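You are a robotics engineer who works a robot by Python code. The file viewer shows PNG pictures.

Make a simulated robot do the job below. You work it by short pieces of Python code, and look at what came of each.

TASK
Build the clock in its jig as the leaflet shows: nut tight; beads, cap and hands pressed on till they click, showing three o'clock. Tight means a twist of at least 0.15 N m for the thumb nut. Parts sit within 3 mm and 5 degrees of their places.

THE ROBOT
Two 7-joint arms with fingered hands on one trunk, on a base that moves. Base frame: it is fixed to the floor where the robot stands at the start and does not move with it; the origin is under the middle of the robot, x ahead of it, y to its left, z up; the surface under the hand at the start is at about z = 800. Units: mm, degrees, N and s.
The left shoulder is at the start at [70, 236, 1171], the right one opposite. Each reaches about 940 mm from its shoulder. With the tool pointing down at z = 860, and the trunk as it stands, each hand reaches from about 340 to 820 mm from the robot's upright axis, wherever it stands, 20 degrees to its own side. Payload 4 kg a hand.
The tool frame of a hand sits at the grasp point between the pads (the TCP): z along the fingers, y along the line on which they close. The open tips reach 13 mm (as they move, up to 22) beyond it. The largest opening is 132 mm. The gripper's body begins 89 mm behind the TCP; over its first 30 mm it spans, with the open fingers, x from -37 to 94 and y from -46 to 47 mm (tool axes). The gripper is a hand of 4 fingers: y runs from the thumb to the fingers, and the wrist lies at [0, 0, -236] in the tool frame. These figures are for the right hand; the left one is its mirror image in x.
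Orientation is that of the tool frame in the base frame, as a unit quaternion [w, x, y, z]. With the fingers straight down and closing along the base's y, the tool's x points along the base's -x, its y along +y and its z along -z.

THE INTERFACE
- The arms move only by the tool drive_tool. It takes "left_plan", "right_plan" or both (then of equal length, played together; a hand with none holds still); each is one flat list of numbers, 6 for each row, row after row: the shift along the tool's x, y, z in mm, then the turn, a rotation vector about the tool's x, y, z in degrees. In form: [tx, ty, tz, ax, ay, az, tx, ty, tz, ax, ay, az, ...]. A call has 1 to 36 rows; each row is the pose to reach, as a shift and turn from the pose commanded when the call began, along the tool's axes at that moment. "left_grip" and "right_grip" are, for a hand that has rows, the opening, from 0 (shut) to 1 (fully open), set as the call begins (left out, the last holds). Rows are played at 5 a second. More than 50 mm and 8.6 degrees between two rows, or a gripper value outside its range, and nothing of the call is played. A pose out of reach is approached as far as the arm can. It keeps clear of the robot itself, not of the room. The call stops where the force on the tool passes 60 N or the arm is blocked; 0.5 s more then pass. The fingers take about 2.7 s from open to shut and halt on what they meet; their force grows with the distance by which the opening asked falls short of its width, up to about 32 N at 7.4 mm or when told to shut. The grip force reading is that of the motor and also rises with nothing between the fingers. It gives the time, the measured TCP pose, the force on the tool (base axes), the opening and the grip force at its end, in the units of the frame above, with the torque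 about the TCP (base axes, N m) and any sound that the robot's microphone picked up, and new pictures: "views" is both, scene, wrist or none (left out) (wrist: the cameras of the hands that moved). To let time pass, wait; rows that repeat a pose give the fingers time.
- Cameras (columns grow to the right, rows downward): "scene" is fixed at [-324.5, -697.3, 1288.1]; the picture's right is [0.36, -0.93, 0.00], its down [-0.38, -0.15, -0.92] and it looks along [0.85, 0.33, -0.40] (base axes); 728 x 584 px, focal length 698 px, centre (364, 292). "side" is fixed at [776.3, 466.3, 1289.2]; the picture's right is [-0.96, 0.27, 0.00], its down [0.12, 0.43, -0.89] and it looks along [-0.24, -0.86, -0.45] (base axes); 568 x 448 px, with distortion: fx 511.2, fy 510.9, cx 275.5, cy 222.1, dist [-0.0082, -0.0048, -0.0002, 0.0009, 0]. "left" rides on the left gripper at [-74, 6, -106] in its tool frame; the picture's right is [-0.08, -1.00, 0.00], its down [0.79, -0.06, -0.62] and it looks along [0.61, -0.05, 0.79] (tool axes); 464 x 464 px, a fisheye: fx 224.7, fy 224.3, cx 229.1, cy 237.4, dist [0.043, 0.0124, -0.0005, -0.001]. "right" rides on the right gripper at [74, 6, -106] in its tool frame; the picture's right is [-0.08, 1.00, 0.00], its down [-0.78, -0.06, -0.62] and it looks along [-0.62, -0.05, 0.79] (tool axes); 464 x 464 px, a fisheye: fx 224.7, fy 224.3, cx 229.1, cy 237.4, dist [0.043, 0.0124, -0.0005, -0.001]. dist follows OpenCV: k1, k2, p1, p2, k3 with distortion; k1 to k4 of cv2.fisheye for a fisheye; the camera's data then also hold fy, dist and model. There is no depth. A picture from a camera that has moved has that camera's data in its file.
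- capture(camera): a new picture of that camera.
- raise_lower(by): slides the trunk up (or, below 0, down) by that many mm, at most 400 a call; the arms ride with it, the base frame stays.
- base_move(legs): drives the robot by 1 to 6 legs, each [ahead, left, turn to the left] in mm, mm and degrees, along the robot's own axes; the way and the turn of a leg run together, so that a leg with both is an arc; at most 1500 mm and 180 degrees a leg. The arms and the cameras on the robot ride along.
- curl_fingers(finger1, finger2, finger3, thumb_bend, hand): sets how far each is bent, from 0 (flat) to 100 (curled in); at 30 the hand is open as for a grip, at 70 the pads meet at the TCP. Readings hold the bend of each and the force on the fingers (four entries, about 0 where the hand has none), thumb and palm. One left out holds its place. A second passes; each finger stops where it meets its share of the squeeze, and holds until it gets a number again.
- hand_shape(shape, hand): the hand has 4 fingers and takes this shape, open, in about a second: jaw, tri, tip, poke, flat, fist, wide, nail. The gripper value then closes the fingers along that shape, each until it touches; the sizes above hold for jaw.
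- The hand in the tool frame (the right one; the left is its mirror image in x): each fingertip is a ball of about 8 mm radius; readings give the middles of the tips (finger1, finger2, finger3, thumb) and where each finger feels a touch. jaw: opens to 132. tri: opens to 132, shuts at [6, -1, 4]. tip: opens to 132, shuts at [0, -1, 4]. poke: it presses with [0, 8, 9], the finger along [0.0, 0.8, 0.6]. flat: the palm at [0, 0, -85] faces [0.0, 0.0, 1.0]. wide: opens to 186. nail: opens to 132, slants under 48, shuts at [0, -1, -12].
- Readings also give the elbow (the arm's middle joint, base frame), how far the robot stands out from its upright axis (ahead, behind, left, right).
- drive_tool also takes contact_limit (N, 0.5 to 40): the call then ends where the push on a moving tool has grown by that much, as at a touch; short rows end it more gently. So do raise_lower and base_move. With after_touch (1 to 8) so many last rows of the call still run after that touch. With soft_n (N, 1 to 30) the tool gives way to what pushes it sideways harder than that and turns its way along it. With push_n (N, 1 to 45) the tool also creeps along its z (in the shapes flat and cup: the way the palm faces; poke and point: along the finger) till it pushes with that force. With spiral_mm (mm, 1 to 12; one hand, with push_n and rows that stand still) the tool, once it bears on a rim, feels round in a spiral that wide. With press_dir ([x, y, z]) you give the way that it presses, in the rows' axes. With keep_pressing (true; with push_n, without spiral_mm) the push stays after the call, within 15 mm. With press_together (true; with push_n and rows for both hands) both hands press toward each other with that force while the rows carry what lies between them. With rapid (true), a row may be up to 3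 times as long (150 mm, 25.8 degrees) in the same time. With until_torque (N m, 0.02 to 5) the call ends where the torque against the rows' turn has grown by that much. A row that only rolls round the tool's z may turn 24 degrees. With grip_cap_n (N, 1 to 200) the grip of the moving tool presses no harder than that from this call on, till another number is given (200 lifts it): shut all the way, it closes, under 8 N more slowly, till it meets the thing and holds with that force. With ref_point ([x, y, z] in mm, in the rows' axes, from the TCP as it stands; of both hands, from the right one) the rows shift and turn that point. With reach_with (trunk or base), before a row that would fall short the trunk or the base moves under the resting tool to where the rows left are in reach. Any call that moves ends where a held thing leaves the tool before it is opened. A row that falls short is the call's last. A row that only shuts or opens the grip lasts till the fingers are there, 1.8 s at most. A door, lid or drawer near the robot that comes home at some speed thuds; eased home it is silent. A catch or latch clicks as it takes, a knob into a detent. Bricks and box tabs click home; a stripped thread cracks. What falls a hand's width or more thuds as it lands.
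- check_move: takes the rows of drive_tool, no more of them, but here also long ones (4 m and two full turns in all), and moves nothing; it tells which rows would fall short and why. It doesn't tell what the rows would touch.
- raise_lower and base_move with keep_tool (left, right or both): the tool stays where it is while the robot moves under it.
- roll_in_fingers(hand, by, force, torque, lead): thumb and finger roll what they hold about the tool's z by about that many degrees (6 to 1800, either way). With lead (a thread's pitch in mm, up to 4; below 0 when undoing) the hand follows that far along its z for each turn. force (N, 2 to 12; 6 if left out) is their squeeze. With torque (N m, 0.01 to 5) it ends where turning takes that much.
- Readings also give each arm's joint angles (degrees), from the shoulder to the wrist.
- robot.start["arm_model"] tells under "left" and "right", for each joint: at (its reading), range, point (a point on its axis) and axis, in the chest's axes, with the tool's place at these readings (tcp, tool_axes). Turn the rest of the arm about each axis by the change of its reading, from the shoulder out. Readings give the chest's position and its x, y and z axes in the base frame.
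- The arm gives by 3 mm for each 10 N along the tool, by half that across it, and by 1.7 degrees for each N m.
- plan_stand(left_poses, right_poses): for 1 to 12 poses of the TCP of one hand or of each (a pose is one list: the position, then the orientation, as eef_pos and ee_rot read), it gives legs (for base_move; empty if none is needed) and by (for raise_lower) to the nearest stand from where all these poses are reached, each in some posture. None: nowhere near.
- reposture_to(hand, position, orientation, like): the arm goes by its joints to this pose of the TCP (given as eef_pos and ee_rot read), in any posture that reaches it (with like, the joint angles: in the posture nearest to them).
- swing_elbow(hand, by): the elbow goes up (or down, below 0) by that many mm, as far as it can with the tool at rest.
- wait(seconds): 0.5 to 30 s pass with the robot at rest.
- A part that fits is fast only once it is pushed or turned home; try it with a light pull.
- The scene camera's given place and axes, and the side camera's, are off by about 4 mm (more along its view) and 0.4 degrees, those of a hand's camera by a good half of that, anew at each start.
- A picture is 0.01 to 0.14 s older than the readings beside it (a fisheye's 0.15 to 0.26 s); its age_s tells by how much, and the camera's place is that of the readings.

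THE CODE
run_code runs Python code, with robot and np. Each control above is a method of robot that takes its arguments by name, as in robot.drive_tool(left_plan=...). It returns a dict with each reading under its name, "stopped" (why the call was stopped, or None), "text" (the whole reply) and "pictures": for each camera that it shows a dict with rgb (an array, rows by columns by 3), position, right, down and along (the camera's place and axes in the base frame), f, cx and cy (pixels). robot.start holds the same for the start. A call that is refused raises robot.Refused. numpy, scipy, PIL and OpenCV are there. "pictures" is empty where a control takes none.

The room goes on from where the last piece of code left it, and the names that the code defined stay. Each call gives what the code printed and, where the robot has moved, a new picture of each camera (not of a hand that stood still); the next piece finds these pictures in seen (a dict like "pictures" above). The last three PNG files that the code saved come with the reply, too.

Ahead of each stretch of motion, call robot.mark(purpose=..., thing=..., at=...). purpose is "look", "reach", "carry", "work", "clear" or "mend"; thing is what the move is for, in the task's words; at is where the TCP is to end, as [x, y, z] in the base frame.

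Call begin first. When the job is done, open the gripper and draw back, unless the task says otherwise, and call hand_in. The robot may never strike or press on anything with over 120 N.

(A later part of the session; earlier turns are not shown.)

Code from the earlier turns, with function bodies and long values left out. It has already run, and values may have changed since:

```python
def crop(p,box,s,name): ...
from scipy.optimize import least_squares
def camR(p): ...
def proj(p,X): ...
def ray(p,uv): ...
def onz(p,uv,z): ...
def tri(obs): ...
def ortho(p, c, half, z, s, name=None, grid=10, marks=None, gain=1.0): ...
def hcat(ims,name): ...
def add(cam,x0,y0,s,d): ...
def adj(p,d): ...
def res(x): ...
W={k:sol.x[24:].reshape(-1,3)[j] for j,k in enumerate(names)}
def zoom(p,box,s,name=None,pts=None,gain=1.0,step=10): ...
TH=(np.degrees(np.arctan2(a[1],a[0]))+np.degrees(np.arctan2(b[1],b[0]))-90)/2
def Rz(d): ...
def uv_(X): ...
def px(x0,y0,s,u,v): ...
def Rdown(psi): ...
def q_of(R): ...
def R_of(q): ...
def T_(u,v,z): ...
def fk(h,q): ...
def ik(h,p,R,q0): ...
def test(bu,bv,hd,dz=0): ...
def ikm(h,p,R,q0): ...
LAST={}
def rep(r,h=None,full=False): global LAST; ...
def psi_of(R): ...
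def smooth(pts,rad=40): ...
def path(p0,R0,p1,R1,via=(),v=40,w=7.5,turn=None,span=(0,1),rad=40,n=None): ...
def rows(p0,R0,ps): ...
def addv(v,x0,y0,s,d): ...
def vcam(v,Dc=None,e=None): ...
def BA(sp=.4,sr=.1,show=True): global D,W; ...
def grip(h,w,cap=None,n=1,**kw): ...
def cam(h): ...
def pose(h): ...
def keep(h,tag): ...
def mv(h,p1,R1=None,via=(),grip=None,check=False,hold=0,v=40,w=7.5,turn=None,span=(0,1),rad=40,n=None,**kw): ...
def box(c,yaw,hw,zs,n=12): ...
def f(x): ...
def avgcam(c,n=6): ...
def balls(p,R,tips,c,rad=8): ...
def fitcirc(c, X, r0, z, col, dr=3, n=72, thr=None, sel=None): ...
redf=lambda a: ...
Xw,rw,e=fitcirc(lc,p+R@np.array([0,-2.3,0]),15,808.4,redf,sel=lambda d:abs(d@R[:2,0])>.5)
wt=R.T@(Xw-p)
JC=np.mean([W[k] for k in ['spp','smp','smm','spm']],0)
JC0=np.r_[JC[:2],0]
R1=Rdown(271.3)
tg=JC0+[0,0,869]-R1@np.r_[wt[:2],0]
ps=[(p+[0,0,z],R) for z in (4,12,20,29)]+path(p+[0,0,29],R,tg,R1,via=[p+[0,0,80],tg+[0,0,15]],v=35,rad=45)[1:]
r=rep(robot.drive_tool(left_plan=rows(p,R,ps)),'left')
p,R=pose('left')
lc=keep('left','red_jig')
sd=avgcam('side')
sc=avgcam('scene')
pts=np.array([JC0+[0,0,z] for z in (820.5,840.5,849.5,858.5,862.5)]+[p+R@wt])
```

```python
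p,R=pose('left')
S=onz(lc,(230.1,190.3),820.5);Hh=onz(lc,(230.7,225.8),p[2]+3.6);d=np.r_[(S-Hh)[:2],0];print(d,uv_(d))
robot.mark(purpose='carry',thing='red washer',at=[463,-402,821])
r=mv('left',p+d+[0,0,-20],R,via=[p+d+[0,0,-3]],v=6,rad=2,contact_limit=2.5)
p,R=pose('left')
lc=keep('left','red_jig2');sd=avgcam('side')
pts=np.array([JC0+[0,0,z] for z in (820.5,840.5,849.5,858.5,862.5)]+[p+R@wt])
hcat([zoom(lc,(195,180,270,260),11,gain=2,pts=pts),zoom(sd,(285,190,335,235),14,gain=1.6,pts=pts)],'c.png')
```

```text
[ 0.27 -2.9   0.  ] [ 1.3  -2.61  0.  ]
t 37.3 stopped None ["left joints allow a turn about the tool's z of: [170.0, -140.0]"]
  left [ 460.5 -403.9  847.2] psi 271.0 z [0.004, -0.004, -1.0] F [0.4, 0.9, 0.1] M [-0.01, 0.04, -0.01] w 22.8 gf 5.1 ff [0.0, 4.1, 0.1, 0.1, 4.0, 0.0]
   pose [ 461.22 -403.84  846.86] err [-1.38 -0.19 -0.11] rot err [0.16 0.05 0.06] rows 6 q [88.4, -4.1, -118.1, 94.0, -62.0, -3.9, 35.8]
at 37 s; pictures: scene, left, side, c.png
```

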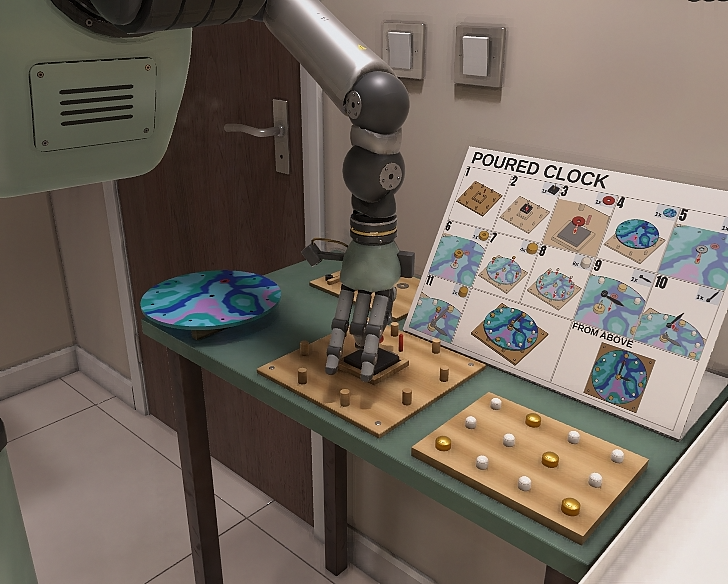

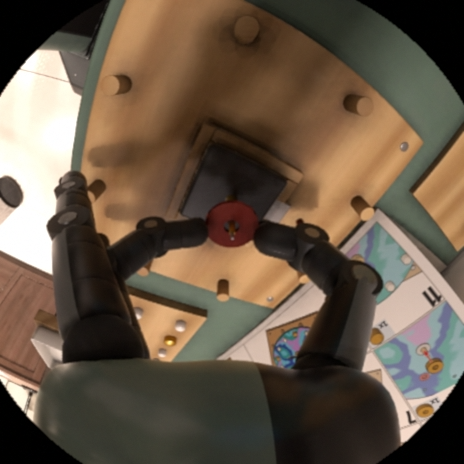

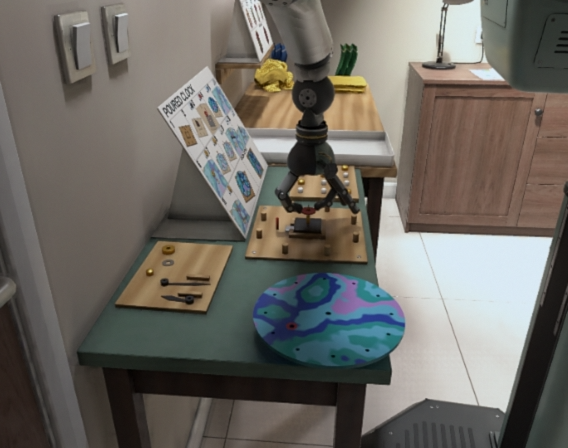

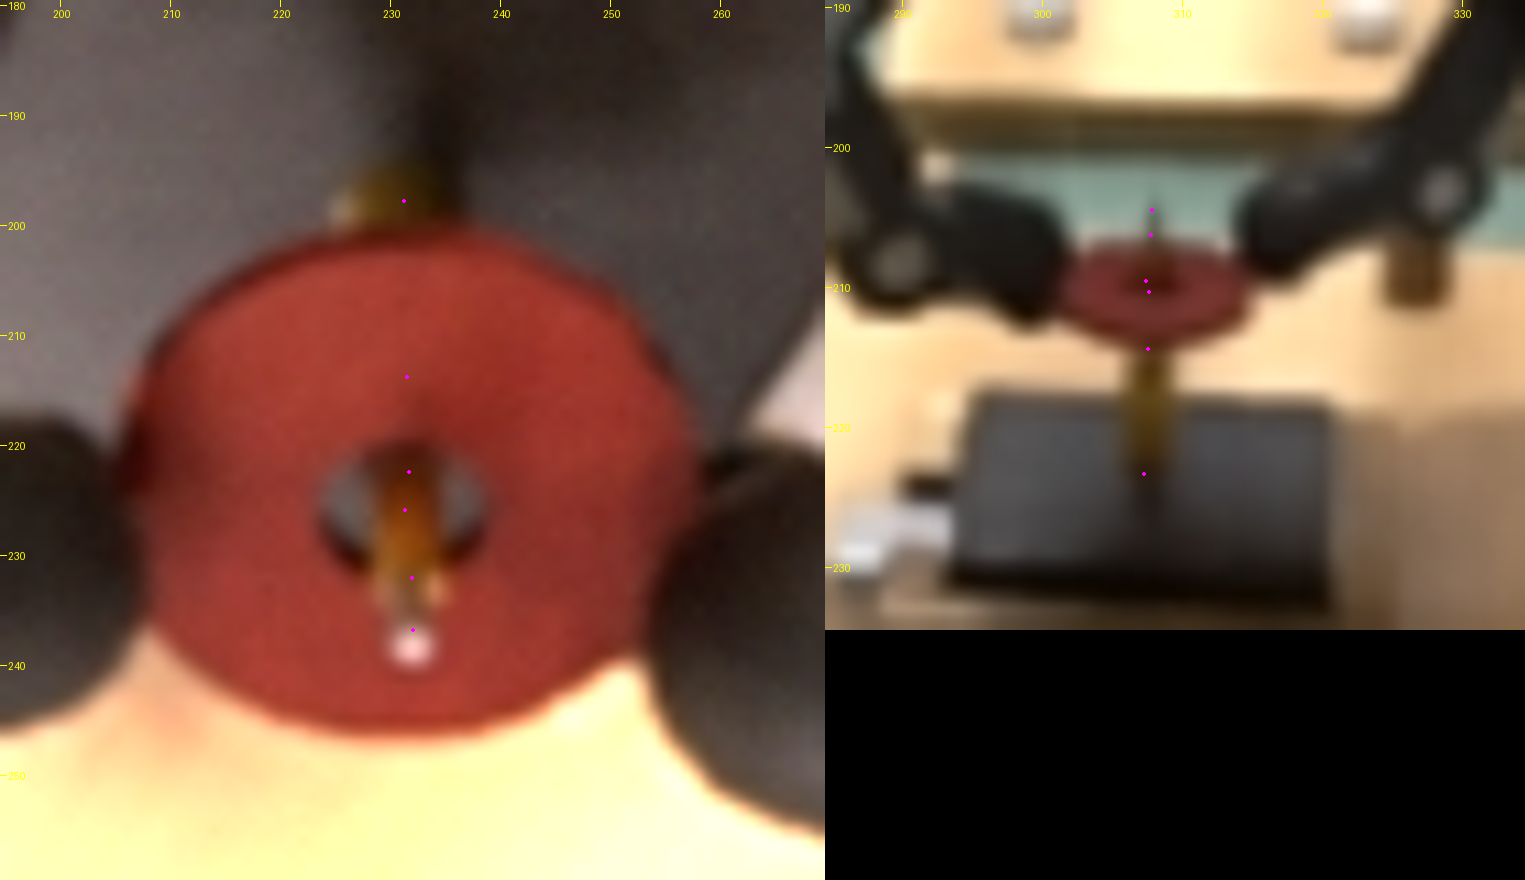

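```python
p,R=pose('left');d=np.array([.5,.3,0])
r=mv('left',p+d+[0,0,-26],R,via=[p+d+[0,0,-2]],v=5,rad=1,contact_limit=2.5)
p,R=pose('left')
lc=keep('left','red_jig3');sd=avgcam('side')
pts=np.array([JC0+[0,0,z] for z in (820.5,840.5,849.5,858.5,862.5)]+[p+R@wt])
hcat([zoom(lc,(195,190,270,280),10,gain=2,pts=pts),zoom(sd,(285,190,335,240),14,gain=1.6,pts=pts)],'c.png')
```

```text
t 39.8 stopped stopped in row 8 (left hand): the force on the tool changed by as much as was asked; the commanded pose now lies on the row's line, as far along as the tool got ["left joints allow a turn about the tool's z of: [220.0, -150.0]", "stopped in row 8 (left hand): the force on the tool changed by as much as was asked; the commanded pose now lies on the row's line, as far along as the tool got"]
  left [ 461.8 -404.7  822.2] psi 271.0 z [0.004, -0.004, -1.0] F [0.6, 0.1, 0.5] M [0.0, 0.0, -0.02] w 22.8 gf 5.0 ff [0.0, 4.1, 0.1, 0.0, 4.3, 0.0]
   pose [ 462.12 -404.75  821.6 ] err [ 0.4  -1.2   0.74] rot err [ 0.05 -0.02  0.05] rows 8 q [85.6, -4.9, -120.0, 90.8, -60.2, -5.3, 33.8]
at 40 s; pictures: scene, left, side, c.png
```

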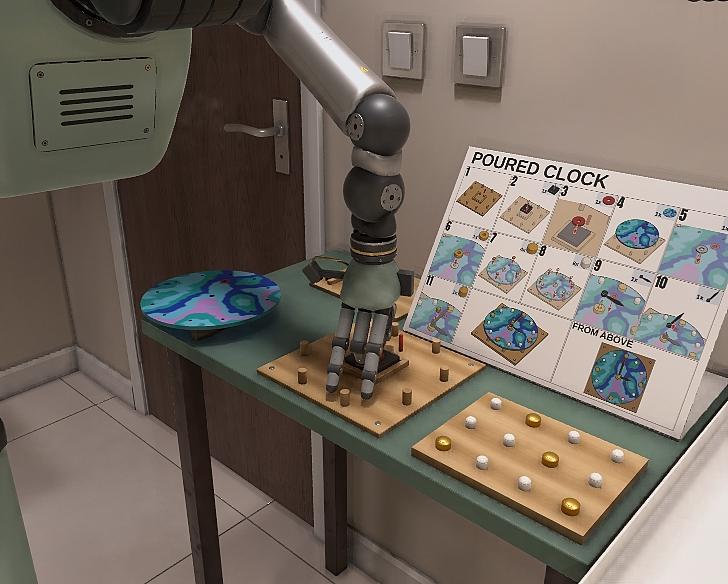

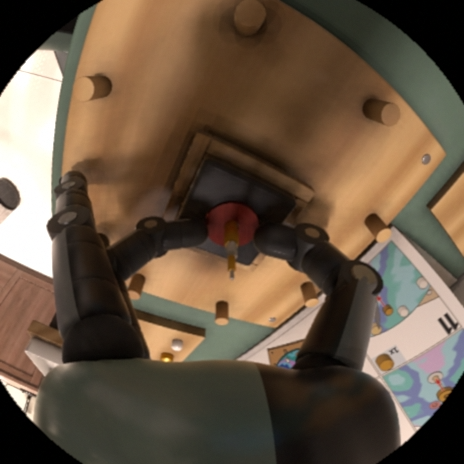

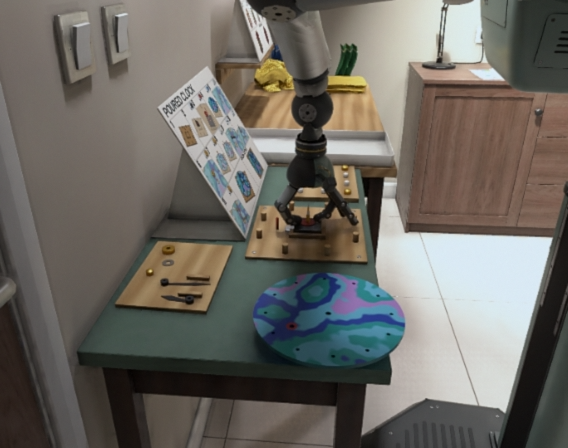

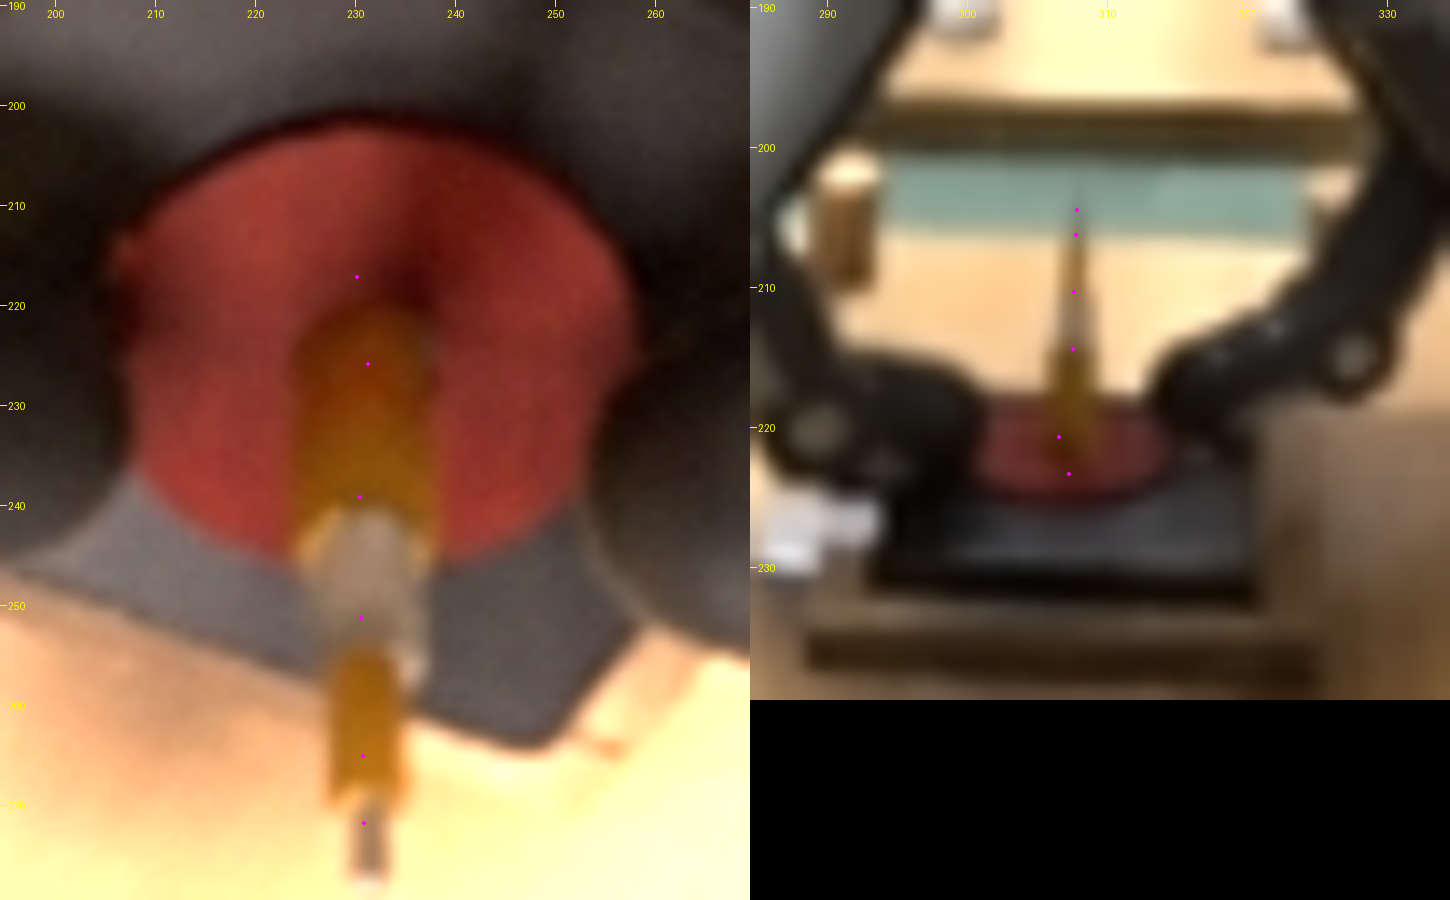

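```python
HN=['h12']+['h%d'%i for i in range(1,12)]
def fitdial(P):
    ks=list(P);loc={k:92*Rz(-30*i)[:2,0] for i,k in enumerate(HN)};loc['dc']=np.zeros(2);loc['dr']=np.array([62.,0])
    s=least_squares(lambda x:np.ravel([x[:2]+x[3]*Rz(x[2])[:2,:2]@loc[k]-P[k][:2] for k in ks]),[500,-200,0,1]);return s.x,np.abs(s.fun).max()
x,e=fitdial({k:W[k] for k in HN+['dc','dr']});print(x,e,np.mean([W[k][2] for k in HN]))
DC=np.array([x[0],x[1],0]);DY=x[2];DZ=np.mean([W[k][2] for k in HN])
c=vcam('left');bl=lambda a:(a[...,2]-a[...,0]*.5-a[...,1]*.5)
print(fitcirc(c,DC,110,DZ,bl,dr=4))
ortho(vcam('side'),DC,125,DZ,4,'a.png',grid=20,gain=1.5,marks=[[DC[0],DC[1],110]])
zoom(vcam('scene'),(135,290,290,345),9,'b.png',gain=1.8,pts=np.array([DC+110*Rz(a)[:,0]+[0,0,z] for a in range(140,270,10) for z in (DZ,DZ-6)]))
def rimpose(h,C,axis,w,z,gap=0):
    yf,yt=w/2+8,w/2+10;s=1 if h=='right' else -1
    A=np.array([-23*s,yf]);B=np.array([0,-yt]);M=(A+B)/2;L=np.linalg.norm(A-B);t=(A-B)/L
    n=np.array([-t[1],t[0]])*s  # inward in tool xy
    c=M+n*(np.sqrt(118**2-L*L/4)+gap)
    inward=axis if h=='right' else axis+180
    psi=inward+np.degrees(np.arctan2(n[1],n[0]))
    R=Rdown(psi);return np.r_[C[:2],z]-R@np.r_[c,0],R
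for h in('left','right'):
    p1,R1=rimpose(h,DC,DY+73,100,832);print(h,p1,psi_of(R1),uv_(p1),R1.T@(DC-p1))
    p1,R1=rimpose(h,JC0,TH+73,100,832);print(h,p1,psi_of(R1),uv_(p1))
pr,Rr_=rimpose('right',DC,DY+73,100,890,gap=10)
t=mv('right',pr,Rr_,via=[T_(520,-250,1050)],rad=150,check=True)
```

```text
[538.05 -97.94  12.69   1.  ] 0.38590639231159685 832.1333238529451
(array([538.22, -98.37, 832.13]), np.float64(109.98379994884735), np.float64(0.25569538855478413))
left [547.76  14.67 832.  ] 254.66315404909147 [505.55 211.36 832.  ] [111.17 -20.43 832.  ]
left [ 534.97 -313.8   832.  ] 220.81552310978932 [612.17 -99.58 832.  ]
right [ 530.78 -210.74  832.  ] 276.7222164970524 [571.06  -4.98 832.  ] [-111.17  -20.43  832.  ]
right [ 395.33 -491.54  832.  ] 242.87458555775027 [ 546.08 -315.75  832.  ]
21 rows right hand would fall short: row 13, 14, 15, 16, 17, 18, 19, 20, 21 (row 13: the arm would meet the other arm; short by 34.0 mm and 6.0 degrees; the last pose is in reach with the trunk moved by -500.0 mm; with reach_with the robot looks for a place from which the rows are in reach)
right fingertips at the last pose, as now bent (base frame): [[457.0, -251.0, 885.0], [455.0, -228.0, 885.0], [452.0, -206.0, 885.0], [603.0, -211.0, 886.0]]
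at 40 s; pictures: scene, side, a.png, b.png
```

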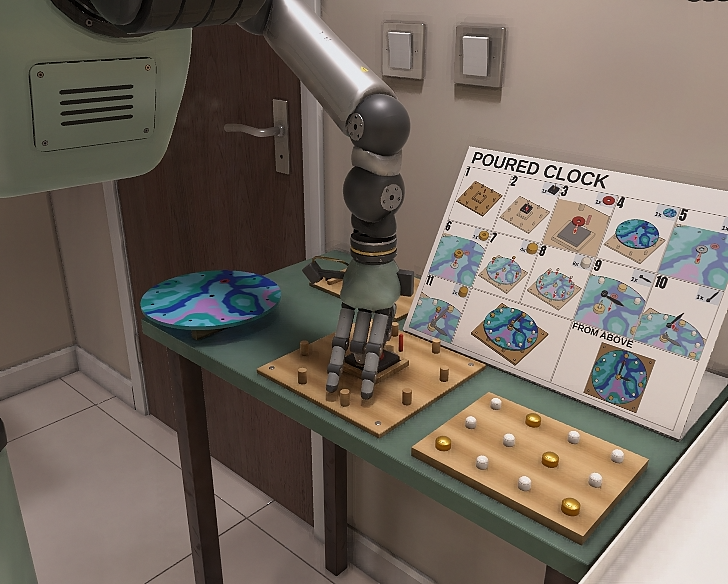

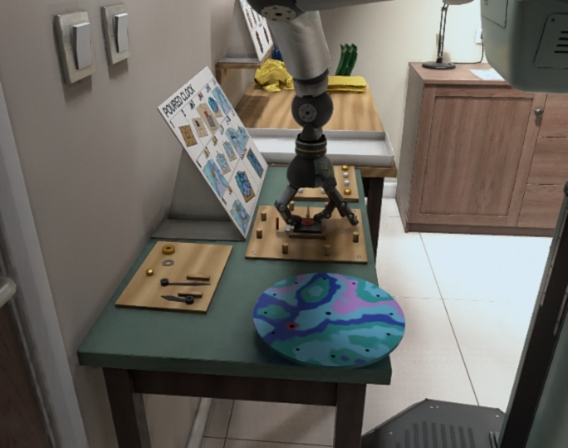

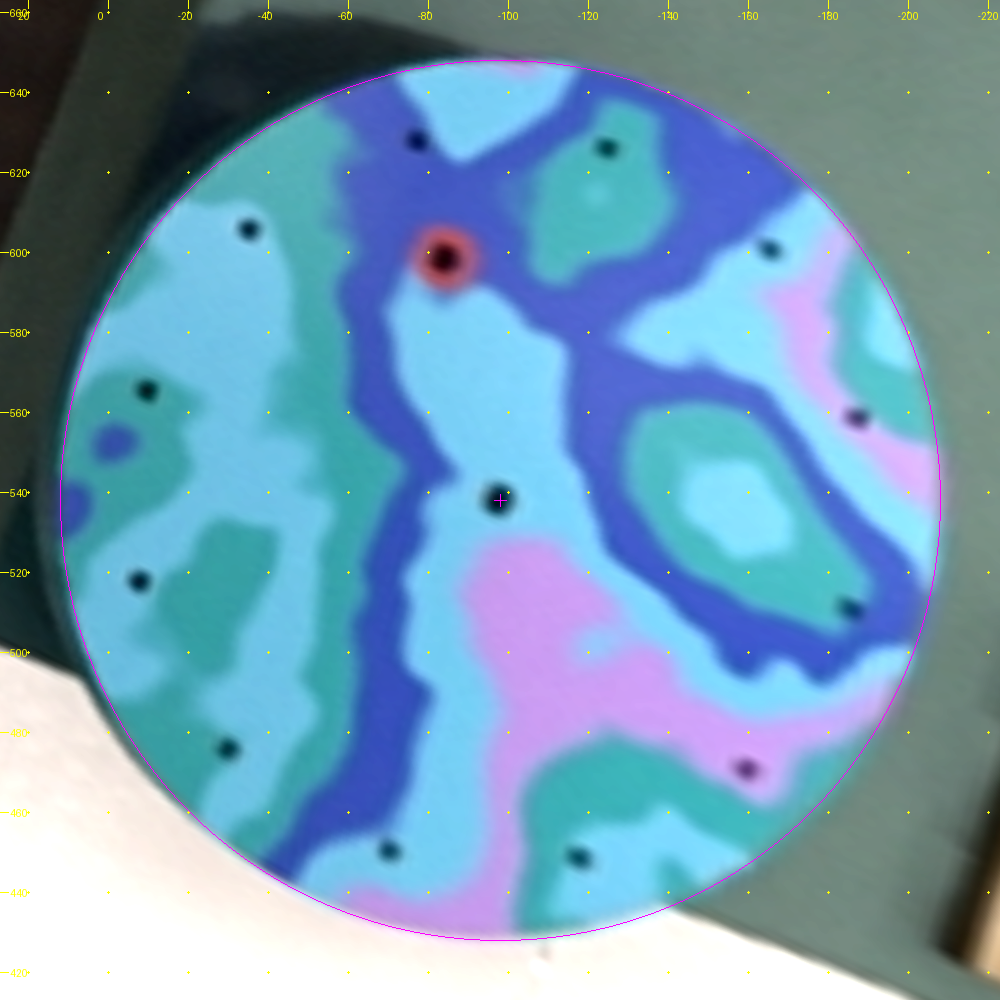

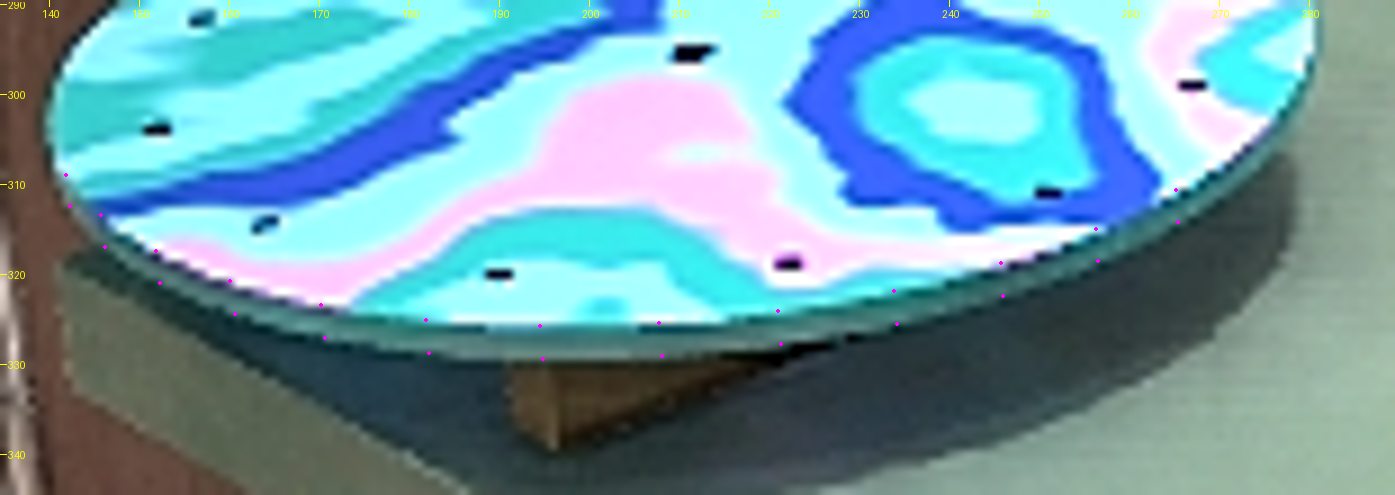

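```python
robot.mark(purpose='clear',thing='red washer',at=[462,-404,875])
r=grip('left',34)
p,R=pose('left')
pl,Rl=rimpose('left',DC,DY+73,100,868,gap=8)
t=mv('left',pl,Rl,via=[p+[0,0,62],pl+[0,0,15]],span=(.15,1),rad=25,check=True)
pl2,_=rimpose('left',DC,DY+73,100,832,gap=8)
t=mv('left',pl2,Rl,via=[p+[0,0,62],pl+[0,0,15]],span=(.15,1),rad=25,check=True)
```

```text
t 41.3 stopped None ["left joints allow a turn about the tool's z of: [220.0, -150.0]"]
  left [ 461.8 -404.8  822.2] psi 271.0 z [0.004, -0.004, -1.0] F [0.7, 0.2, -0.1] M [-0.01, 0.01, 0.0] w 34.2 gf 0.1 ff [0.1, 0.0, 0.1, 0.0, 0.1, 0.1]
   tips [[-23.0, 101.1, -12.3], [0.5, 24.9, -11.0], [23.1, 100.7, -11.6], [0.4, -27.1, -13.1]]
15 rows every row is in reach
left fingertips at the last pose, as now bent (base frame): [[455.0, 73.0, 878.0], [523.0, 31.0, 878.0], [444.0, 28.0, 877.0], [573.0, 17.0, 880.0]]
16 rows every row is in reach
left fingertips at the last pose, as now bent (base frame): [[455.0, 73.0, 842.0], [523.0, 31.0, 842.0], [444.0, 28.0, 841.0], [573.0, 17.0, 844.0]]
at 41 s; pictures: scene, left, side
```

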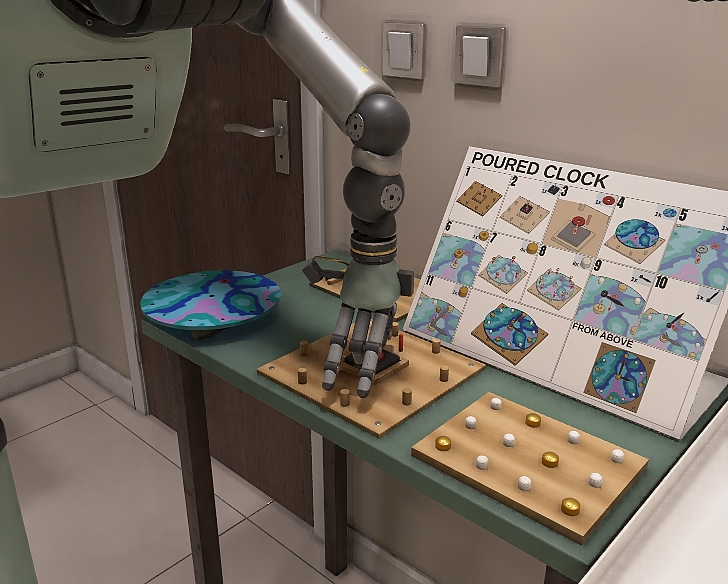

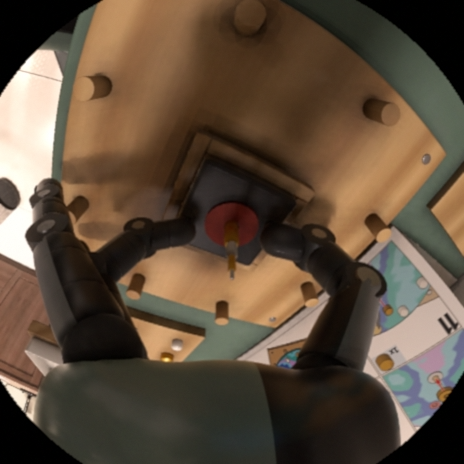

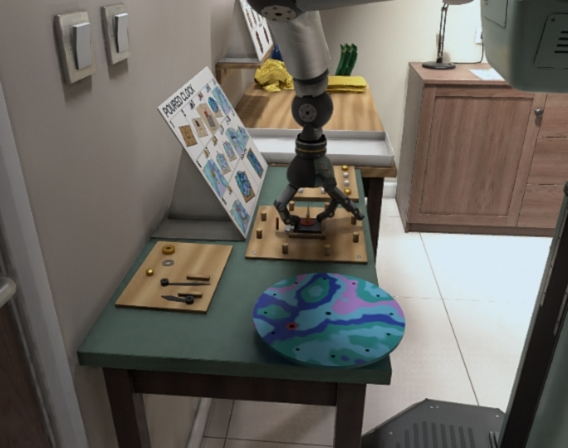

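```python
robot.mark(purpose='reach',thing='dial',at=[548,15,832])
r=mv('left',pl,Rl,via=[p+[0,0,64],pl+[0,0,15]],span=(.15,1),rad=25)
r=rep(robot.hand_shape(shape='jaw',hand='left'),'left')
pr,Rr_=rimpose('right',DC,DY+73,100,868,gap=8)
t=mv('right',pr,Rr_,via=[T_(540,-200,1000)],rad=150,check=True)
t=mv('right',pr,Rr_,via=[T_(560,-500,950),T_(560,-200,900)],rad=150,check=True)
```

```text
t 45.6 stopped None ["left joints allow a turn about the tool's z of: [140.0, -200.0]"]
  left [547.   24.7 866.3] psi 254.7 z [0.004, 0.001, -1.0] F [0.8, -0.7, -0.1] M [0.04, 0.01, -0.01] w 34.4 gf 0.0 ff [0.1, 0.0, 0.0, 0.1, 0.0, 0.0]
   pose [547.64  22.66 865.94] err [-0.72  0.02 -2.06] rot err [-0.08 -0.26  0.04] rows 15 q [87.1, 80.7, -121.4, 134.2, -64.1, -23.9, -29.9]
t 46.5 stopped None []
  left [546.9  24.6 866.4] psi 254.7 z [0.004, 0.001, -1.0] F [-0.8, 0.0, 0.3] M [-0.01, 0.02, 0.01] w 131.5 gf 0.1 ff [0.1, 0.1, 0.0, 0.0, 0.0, 0.1]
22 rows right hand would fall short: row 14, 15, 16, 17, 18, 19, 20, 21, 22 (row 14: joint 1, 2 at its end (1 is at the shoulder); short by 40.0 mm and 6.0 degrees; another posture of the arm reaches the last pose; with reach_with the robot looks for a place from which the rows are in reach)
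right fingertips at the last pose, as now bent (base frame): [[459.0, -250.0, 865.0], [457.0, -227.0, 865.0], [454.0, -205.0, 865.0], [605.0, -210.0, 866.0]]
24 rows right hand would fall short: row 15, 16, 17, 18, 19, 20, 21, 22, 23, 24 (row 15: joint 1, 2 at its end (1 is at the shoulder); short by 22.0 mm and 3.0 degrees; another posture of the arm reaches the last pose; with reach_with the robot looks for a place from which the rows are in reach)
right fingertips at the last pose, as now bent (base frame): [[459.0, -250.0, 865.0], [457.0, -227.0, 865.0], [454.0, -205.0, 865.0], [605.0, -210.0, 866.0]]
at 46 s; pictures: scene, left, side
```

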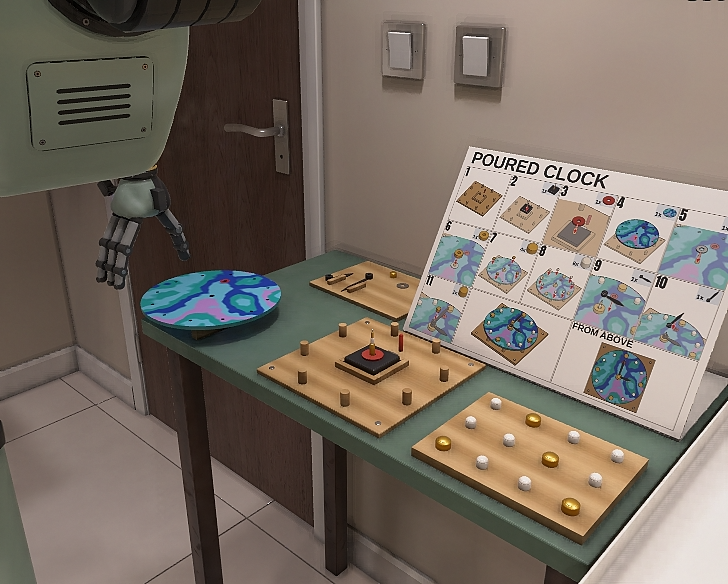

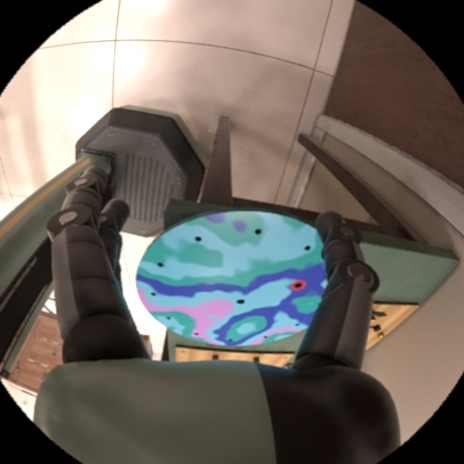

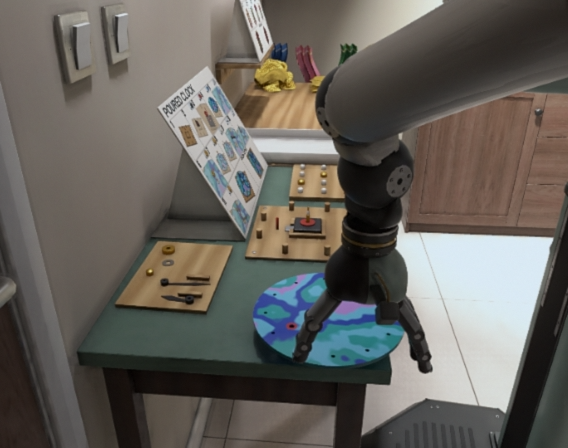

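```python
CH=np.array(LAST['chest position']);RC=np.array(LAST['chest axes']).T
q0=np.array(LAST['right_joint angles'])
a,b,_=fk('right',q0);print(RC@a+CH,LAST['right_eef_pos'])
def sim(p1,R1):
    q1,e,m=ikm('right',RC.T@(p1-CH),RC.T@R1,np.array([90,30,-105,90,-65,10,0]));print(np.round(q1),e,m)
    p0=np.array(LAST['right_eef_pos']);dl=(p1-p0)/np.linalg.norm(p1-p0)
    for s in np.linspace(0,1,11):
        a,b,pts=fk('right',q0+(q1-q0)*s);X=RC@a+CH;o=X-p0
        print('%.1f'%s,np.round(uv_(X)),'off %.0f'%np.linalg.norm(o-dl*(o@dl)),'z',uv_(RC@b[:,2]),'elbow',np.round(uv_(RC@pts[3]+CH)))
    return q1
q1=sim(pr,Rr_)
q2=sim(T_(500,-450,1000),Rdown(230))
q3=sim(T_(520,-300,960),Rdown(250))
```

```text
[ 231.72 -791.92 1294.97] [235.2, -794.6, 1293.9]
[  88.  -13. -114.   88.  -66.   -1.  -23.] 0.035619440781809376 10.054407745540628
0.0 [ 502. -655. 1295.] off 5 z [-0. -0. -1.] elbow [ 217. -554. 1596.]
0.1 [ 482. -689. 1215.] off 88 z [ 0.08  0.18 -0.98] elbow [ 183. -620. 1525.]
0.2 [ 486. -677. 1117.] off 161 z [ 0.13  0.36 -0.92] elbow [ 177. -665. 1438.]
0.3 [ 513. -618. 1024.] off 204 z [ 0.12  0.52 -0.85] elbow [ 202. -687. 1348.]
0.4 [ 551. -521.  954.] off 210 z [ 0.05  0.64 -0.77] elbow [ 255. -684. 1269.]
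0.5 [ 584. -402.  912.] off 183 z [-0.07  0.69 -0.72] elbow [ 327. -656. 1212.]
0.6 [ 600. -279.  894.] off 134 z [-0.2   0.67 -0.72] elbow [ 406. -605. 1184.]
0.7 [ 596. -171.  888.] off 79 z [-0.3   0.57 -0.77] elbow [ 480. -536. 1185.]
0.8 [581. -89. 884.] off 33 z [-0.31  0.4  -0.86] elbow [ 536. -453. 1210.]
0.9 [569. -38. 876.] off 8 z [-0.22  0.19 -0.96] elbow [ 566. -362. 1251.]
1.0 [573. -13. 868.] off 0 z [-0.  0. -1.] elbow [ 566. -270. 1297.]
[ 124.   67. -131.  137.  -74.    1.  -12.] 0.055963646880286634 6.797468639923011
0.0 [ 502. -655. 1295.] off 5 z [-0. -0. -1.] elbow [ 217. -554. 1596.]
0.1 [ 451. -688. 1251.] off 75 z [ 0.05  0.07 -1.  ] elbow [ 163. -587. 1559.]
0.2 [ 421. -691. 1190.] off 122 z [ 0.08  0.16 -0.98] elbow [ 127. -617. 1510.]
0.3 [ 413. -668. 1127.] off 139 z [ 0.09  0.26 -0.96] elbow [ 111. -642. 1455.]
0.4 [ 424. -626. 1073.] off 129 z [ 0.08  0.34 -0.94] elbow [ 116. -662. 1402.]
0.5 [ 444. -574. 1033.] off 101 z [ 0.06  0.4  -0.92] elbow [ 139. -676. 1358.]
0.6 [ 464. -520. 1008.] off 64 z [ 0.01  0.41 -0.91] elbow [ 176. -686. 1329.]
0.7 [ 481. -474.  996.] off 30 z [-0.03  0.38 -0.93] elbow [ 221. -689. 1318.]
0.8 [ 490. -445.  991.] off 9 z [-0.05  0.29 -0.95] elbow [ 266. -687. 1325.]
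0.9 [ 496. -436.  992.] off 8 z [-0.04  0.16 -0.99] elbow [ 305. -679. 1350.]
1.0 [ 500. -450. 1000.] off 0 z [-0.  0. -1.] elbow [ 333. -665. 1390.]
[ 110.   35. -124.  135.  -63.   -4.   -3.] 0.033897024238402435 9.332784834590598
0.0 [ 502. -655. 1295.] off 5 z [-0. -0. -1.] elbow [ 217. -554. 1596.]
0.1 [ 464. -682. 1231.] off 76 z [ 0.05  0.12 -0.99] elbow [ 171. -601. 1546.]
0.2 [ 451. -671. 1155.] off 125 z [ 0.08  0.24 -0.97] elbow [ 148. -639. 1484.]
0.3 [ 461. -627. 1084.] off 142 z [ 0.09  0.36 -0.93] elbow [ 151. -667. 1418.]
0.4 [ 485. -558. 1030.] off 129 z [ 0.06  0.46 -0.89] elbow [ 178. -684. 1358.]
0.5 [ 511. -477.  996.] off 95 z [ 0.01  0.51 -0.86] elbow [ 225. -689. 1313.]
0.6 [ 527. -397.  980.] off 53 z [-0.05  0.52 -0.85] elbow [ 285. -683. 1288.]
0.7 [ 530. -331.  973.] off 17 z [-0.1   0.46 -0.88] elbow [ 351. -664. 1287.]
0.8 [ 525. -290.  967.] off 13 z [-0.12  0.35 -0.93] elbow [ 412. -635. 1309.]
0.9 [ 518. -279.  962.] off 16 z [-0.09  0.19 -0.98] elbow [ 461. -596. 1350.]
1.0 [ 520. -300.  960.] off 0 z [-0.  0. -1.] elbow [ 492. -548. 1404.]
at 46 s; pictures: none, as the robot has not moved
```

```python
pm=T_(535,-200,950);q3=sim(pm,Rdown(266))
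robot.mark(purpose='reach',thing='dial',at=[531,-211,832])
r=rep(robot.reposture_to(hand='right',position=[float(x) for x in pm],orientation=[float(x) for x in q_of(Rdown(266))],like=[float(x) for x in q3]))
print(r['right_joint angles'])
pr2,_=rimpose('right',DC,DY+73,100,832,gap=8)
t=mv('right',pr2,Rr_,via=[pr+[0,0,10]],rad=30,check=True)
```

```text
[ 108.   15. -121.  126.  -59.   -1.   -7.] 0.010177603874228487 17.903200885883948
0.0 [ 502. -655. 1295.] off 5 z [-0. -0. -1.] elbow [ 217. -554. 1596.]
0.1 [ 472. -679. 1224.] off 78 z [ 0.07  0.15 -0.99] elbow [ 174. -609. 1538.]
0.2 [ 470. -660. 1143.] off 130 z [ 0.11  0.31 -0.95] elbow [ 157. -651. 1465.]
0.3 [ 492. -603. 1070.] off 148 z [ 0.12  0.45 -0.89] elbow [ 170. -678. 1390.]
0.4 [ 526. -518. 1020.] off 135 z [ 0.08  0.56 -0.83] elbow [ 212. -689. 1325.]
0.5 [ 555. -418.  994.] off 100 z [ 0.    0.62 -0.79] elbow [ 274. -683. 1280.]
0.6 [ 567. -321.  986.] off 58 z [-0.08  0.61 -0.79] elbow [ 348. -661. 1261.]
0.7 [ 561. -241.  983.] off 29 z [-0.16  0.54 -0.83] elbow [ 422. -624. 1269.]
0.8 [ 545. -190.  976.] off 28 z [-0.18  0.4  -0.9 ] elbow [ 484. -573. 1302.]
0.9 [ 531. -177.  962.] off 24 z [-0.13  0.22 -0.97] elbow [ 528. -511. 1352.]
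1.0 [ 535. -200.  950.] off 0 z [-0.  0. -1.] elbow [ 547. -441. 1410.]
t 52.3 stopped None []
  left [547.3  23.8 866.1] psi 254.7 z [0.004, -0.002, -1.0] F [0.1, 0.4, 0.0] M [0.03, 0.04, 0.02] w 132.2 gf 0.1 ff [0.1, 0.1, 0.0, 0.0, 0.0, 0.0]
  right [ 428.3 -378.9  950.7] psi 266.2 z [-0.004, 0.002, -1.0] F [-0.7, -0.8, 0.1] M [-0.01, 0.0, -0.01] w 131.8 gf 0.1 ff [0.0, 0.0, 0.1, 0.0, 0.0, 0.0]
[105.6, 16.5, -118.8, 126.3, -61.8, -1.5, -7.9]
8 rows every row is in reach
right fingertips at the last pose, as now bent (base frame): [[459.0, -251.0, 828.0], [456.0, -228.0, 828.0], [453.0, -205.0, 828.0], [604.0, -211.0, 829.0]]
at 52 s; pictures: scene, right, side
```

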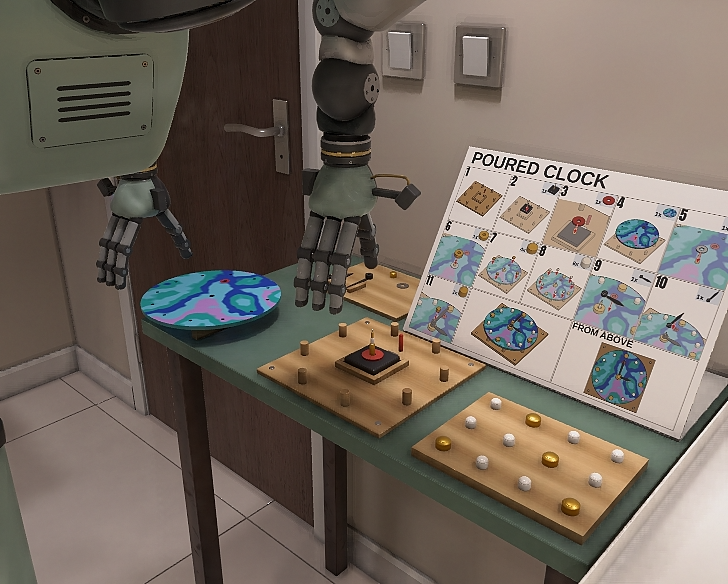

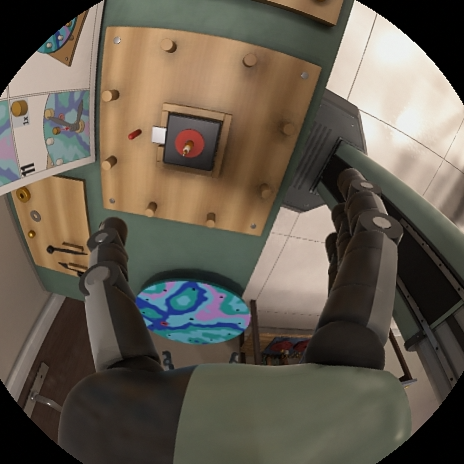

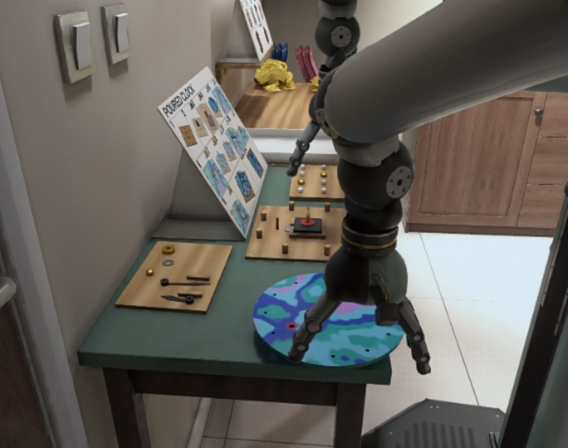

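```python
rc=keep('right','jigtop');lc=keep('left','dial_pre')
allp=np.array(list(W.values()))
zoom(rc,(90,20,330,245),6,'a.png',pts=allp,gain=1.2)
zoom(lc,(125,200,340,355),6,'b.png',pts=allp,gain=1.0)
zoom(rc,(125,275,260,350),9,'c.png',pts=allp,gain=1.2)
```

```text
at 52 s; pictures: a.png, b.png, c.png
```

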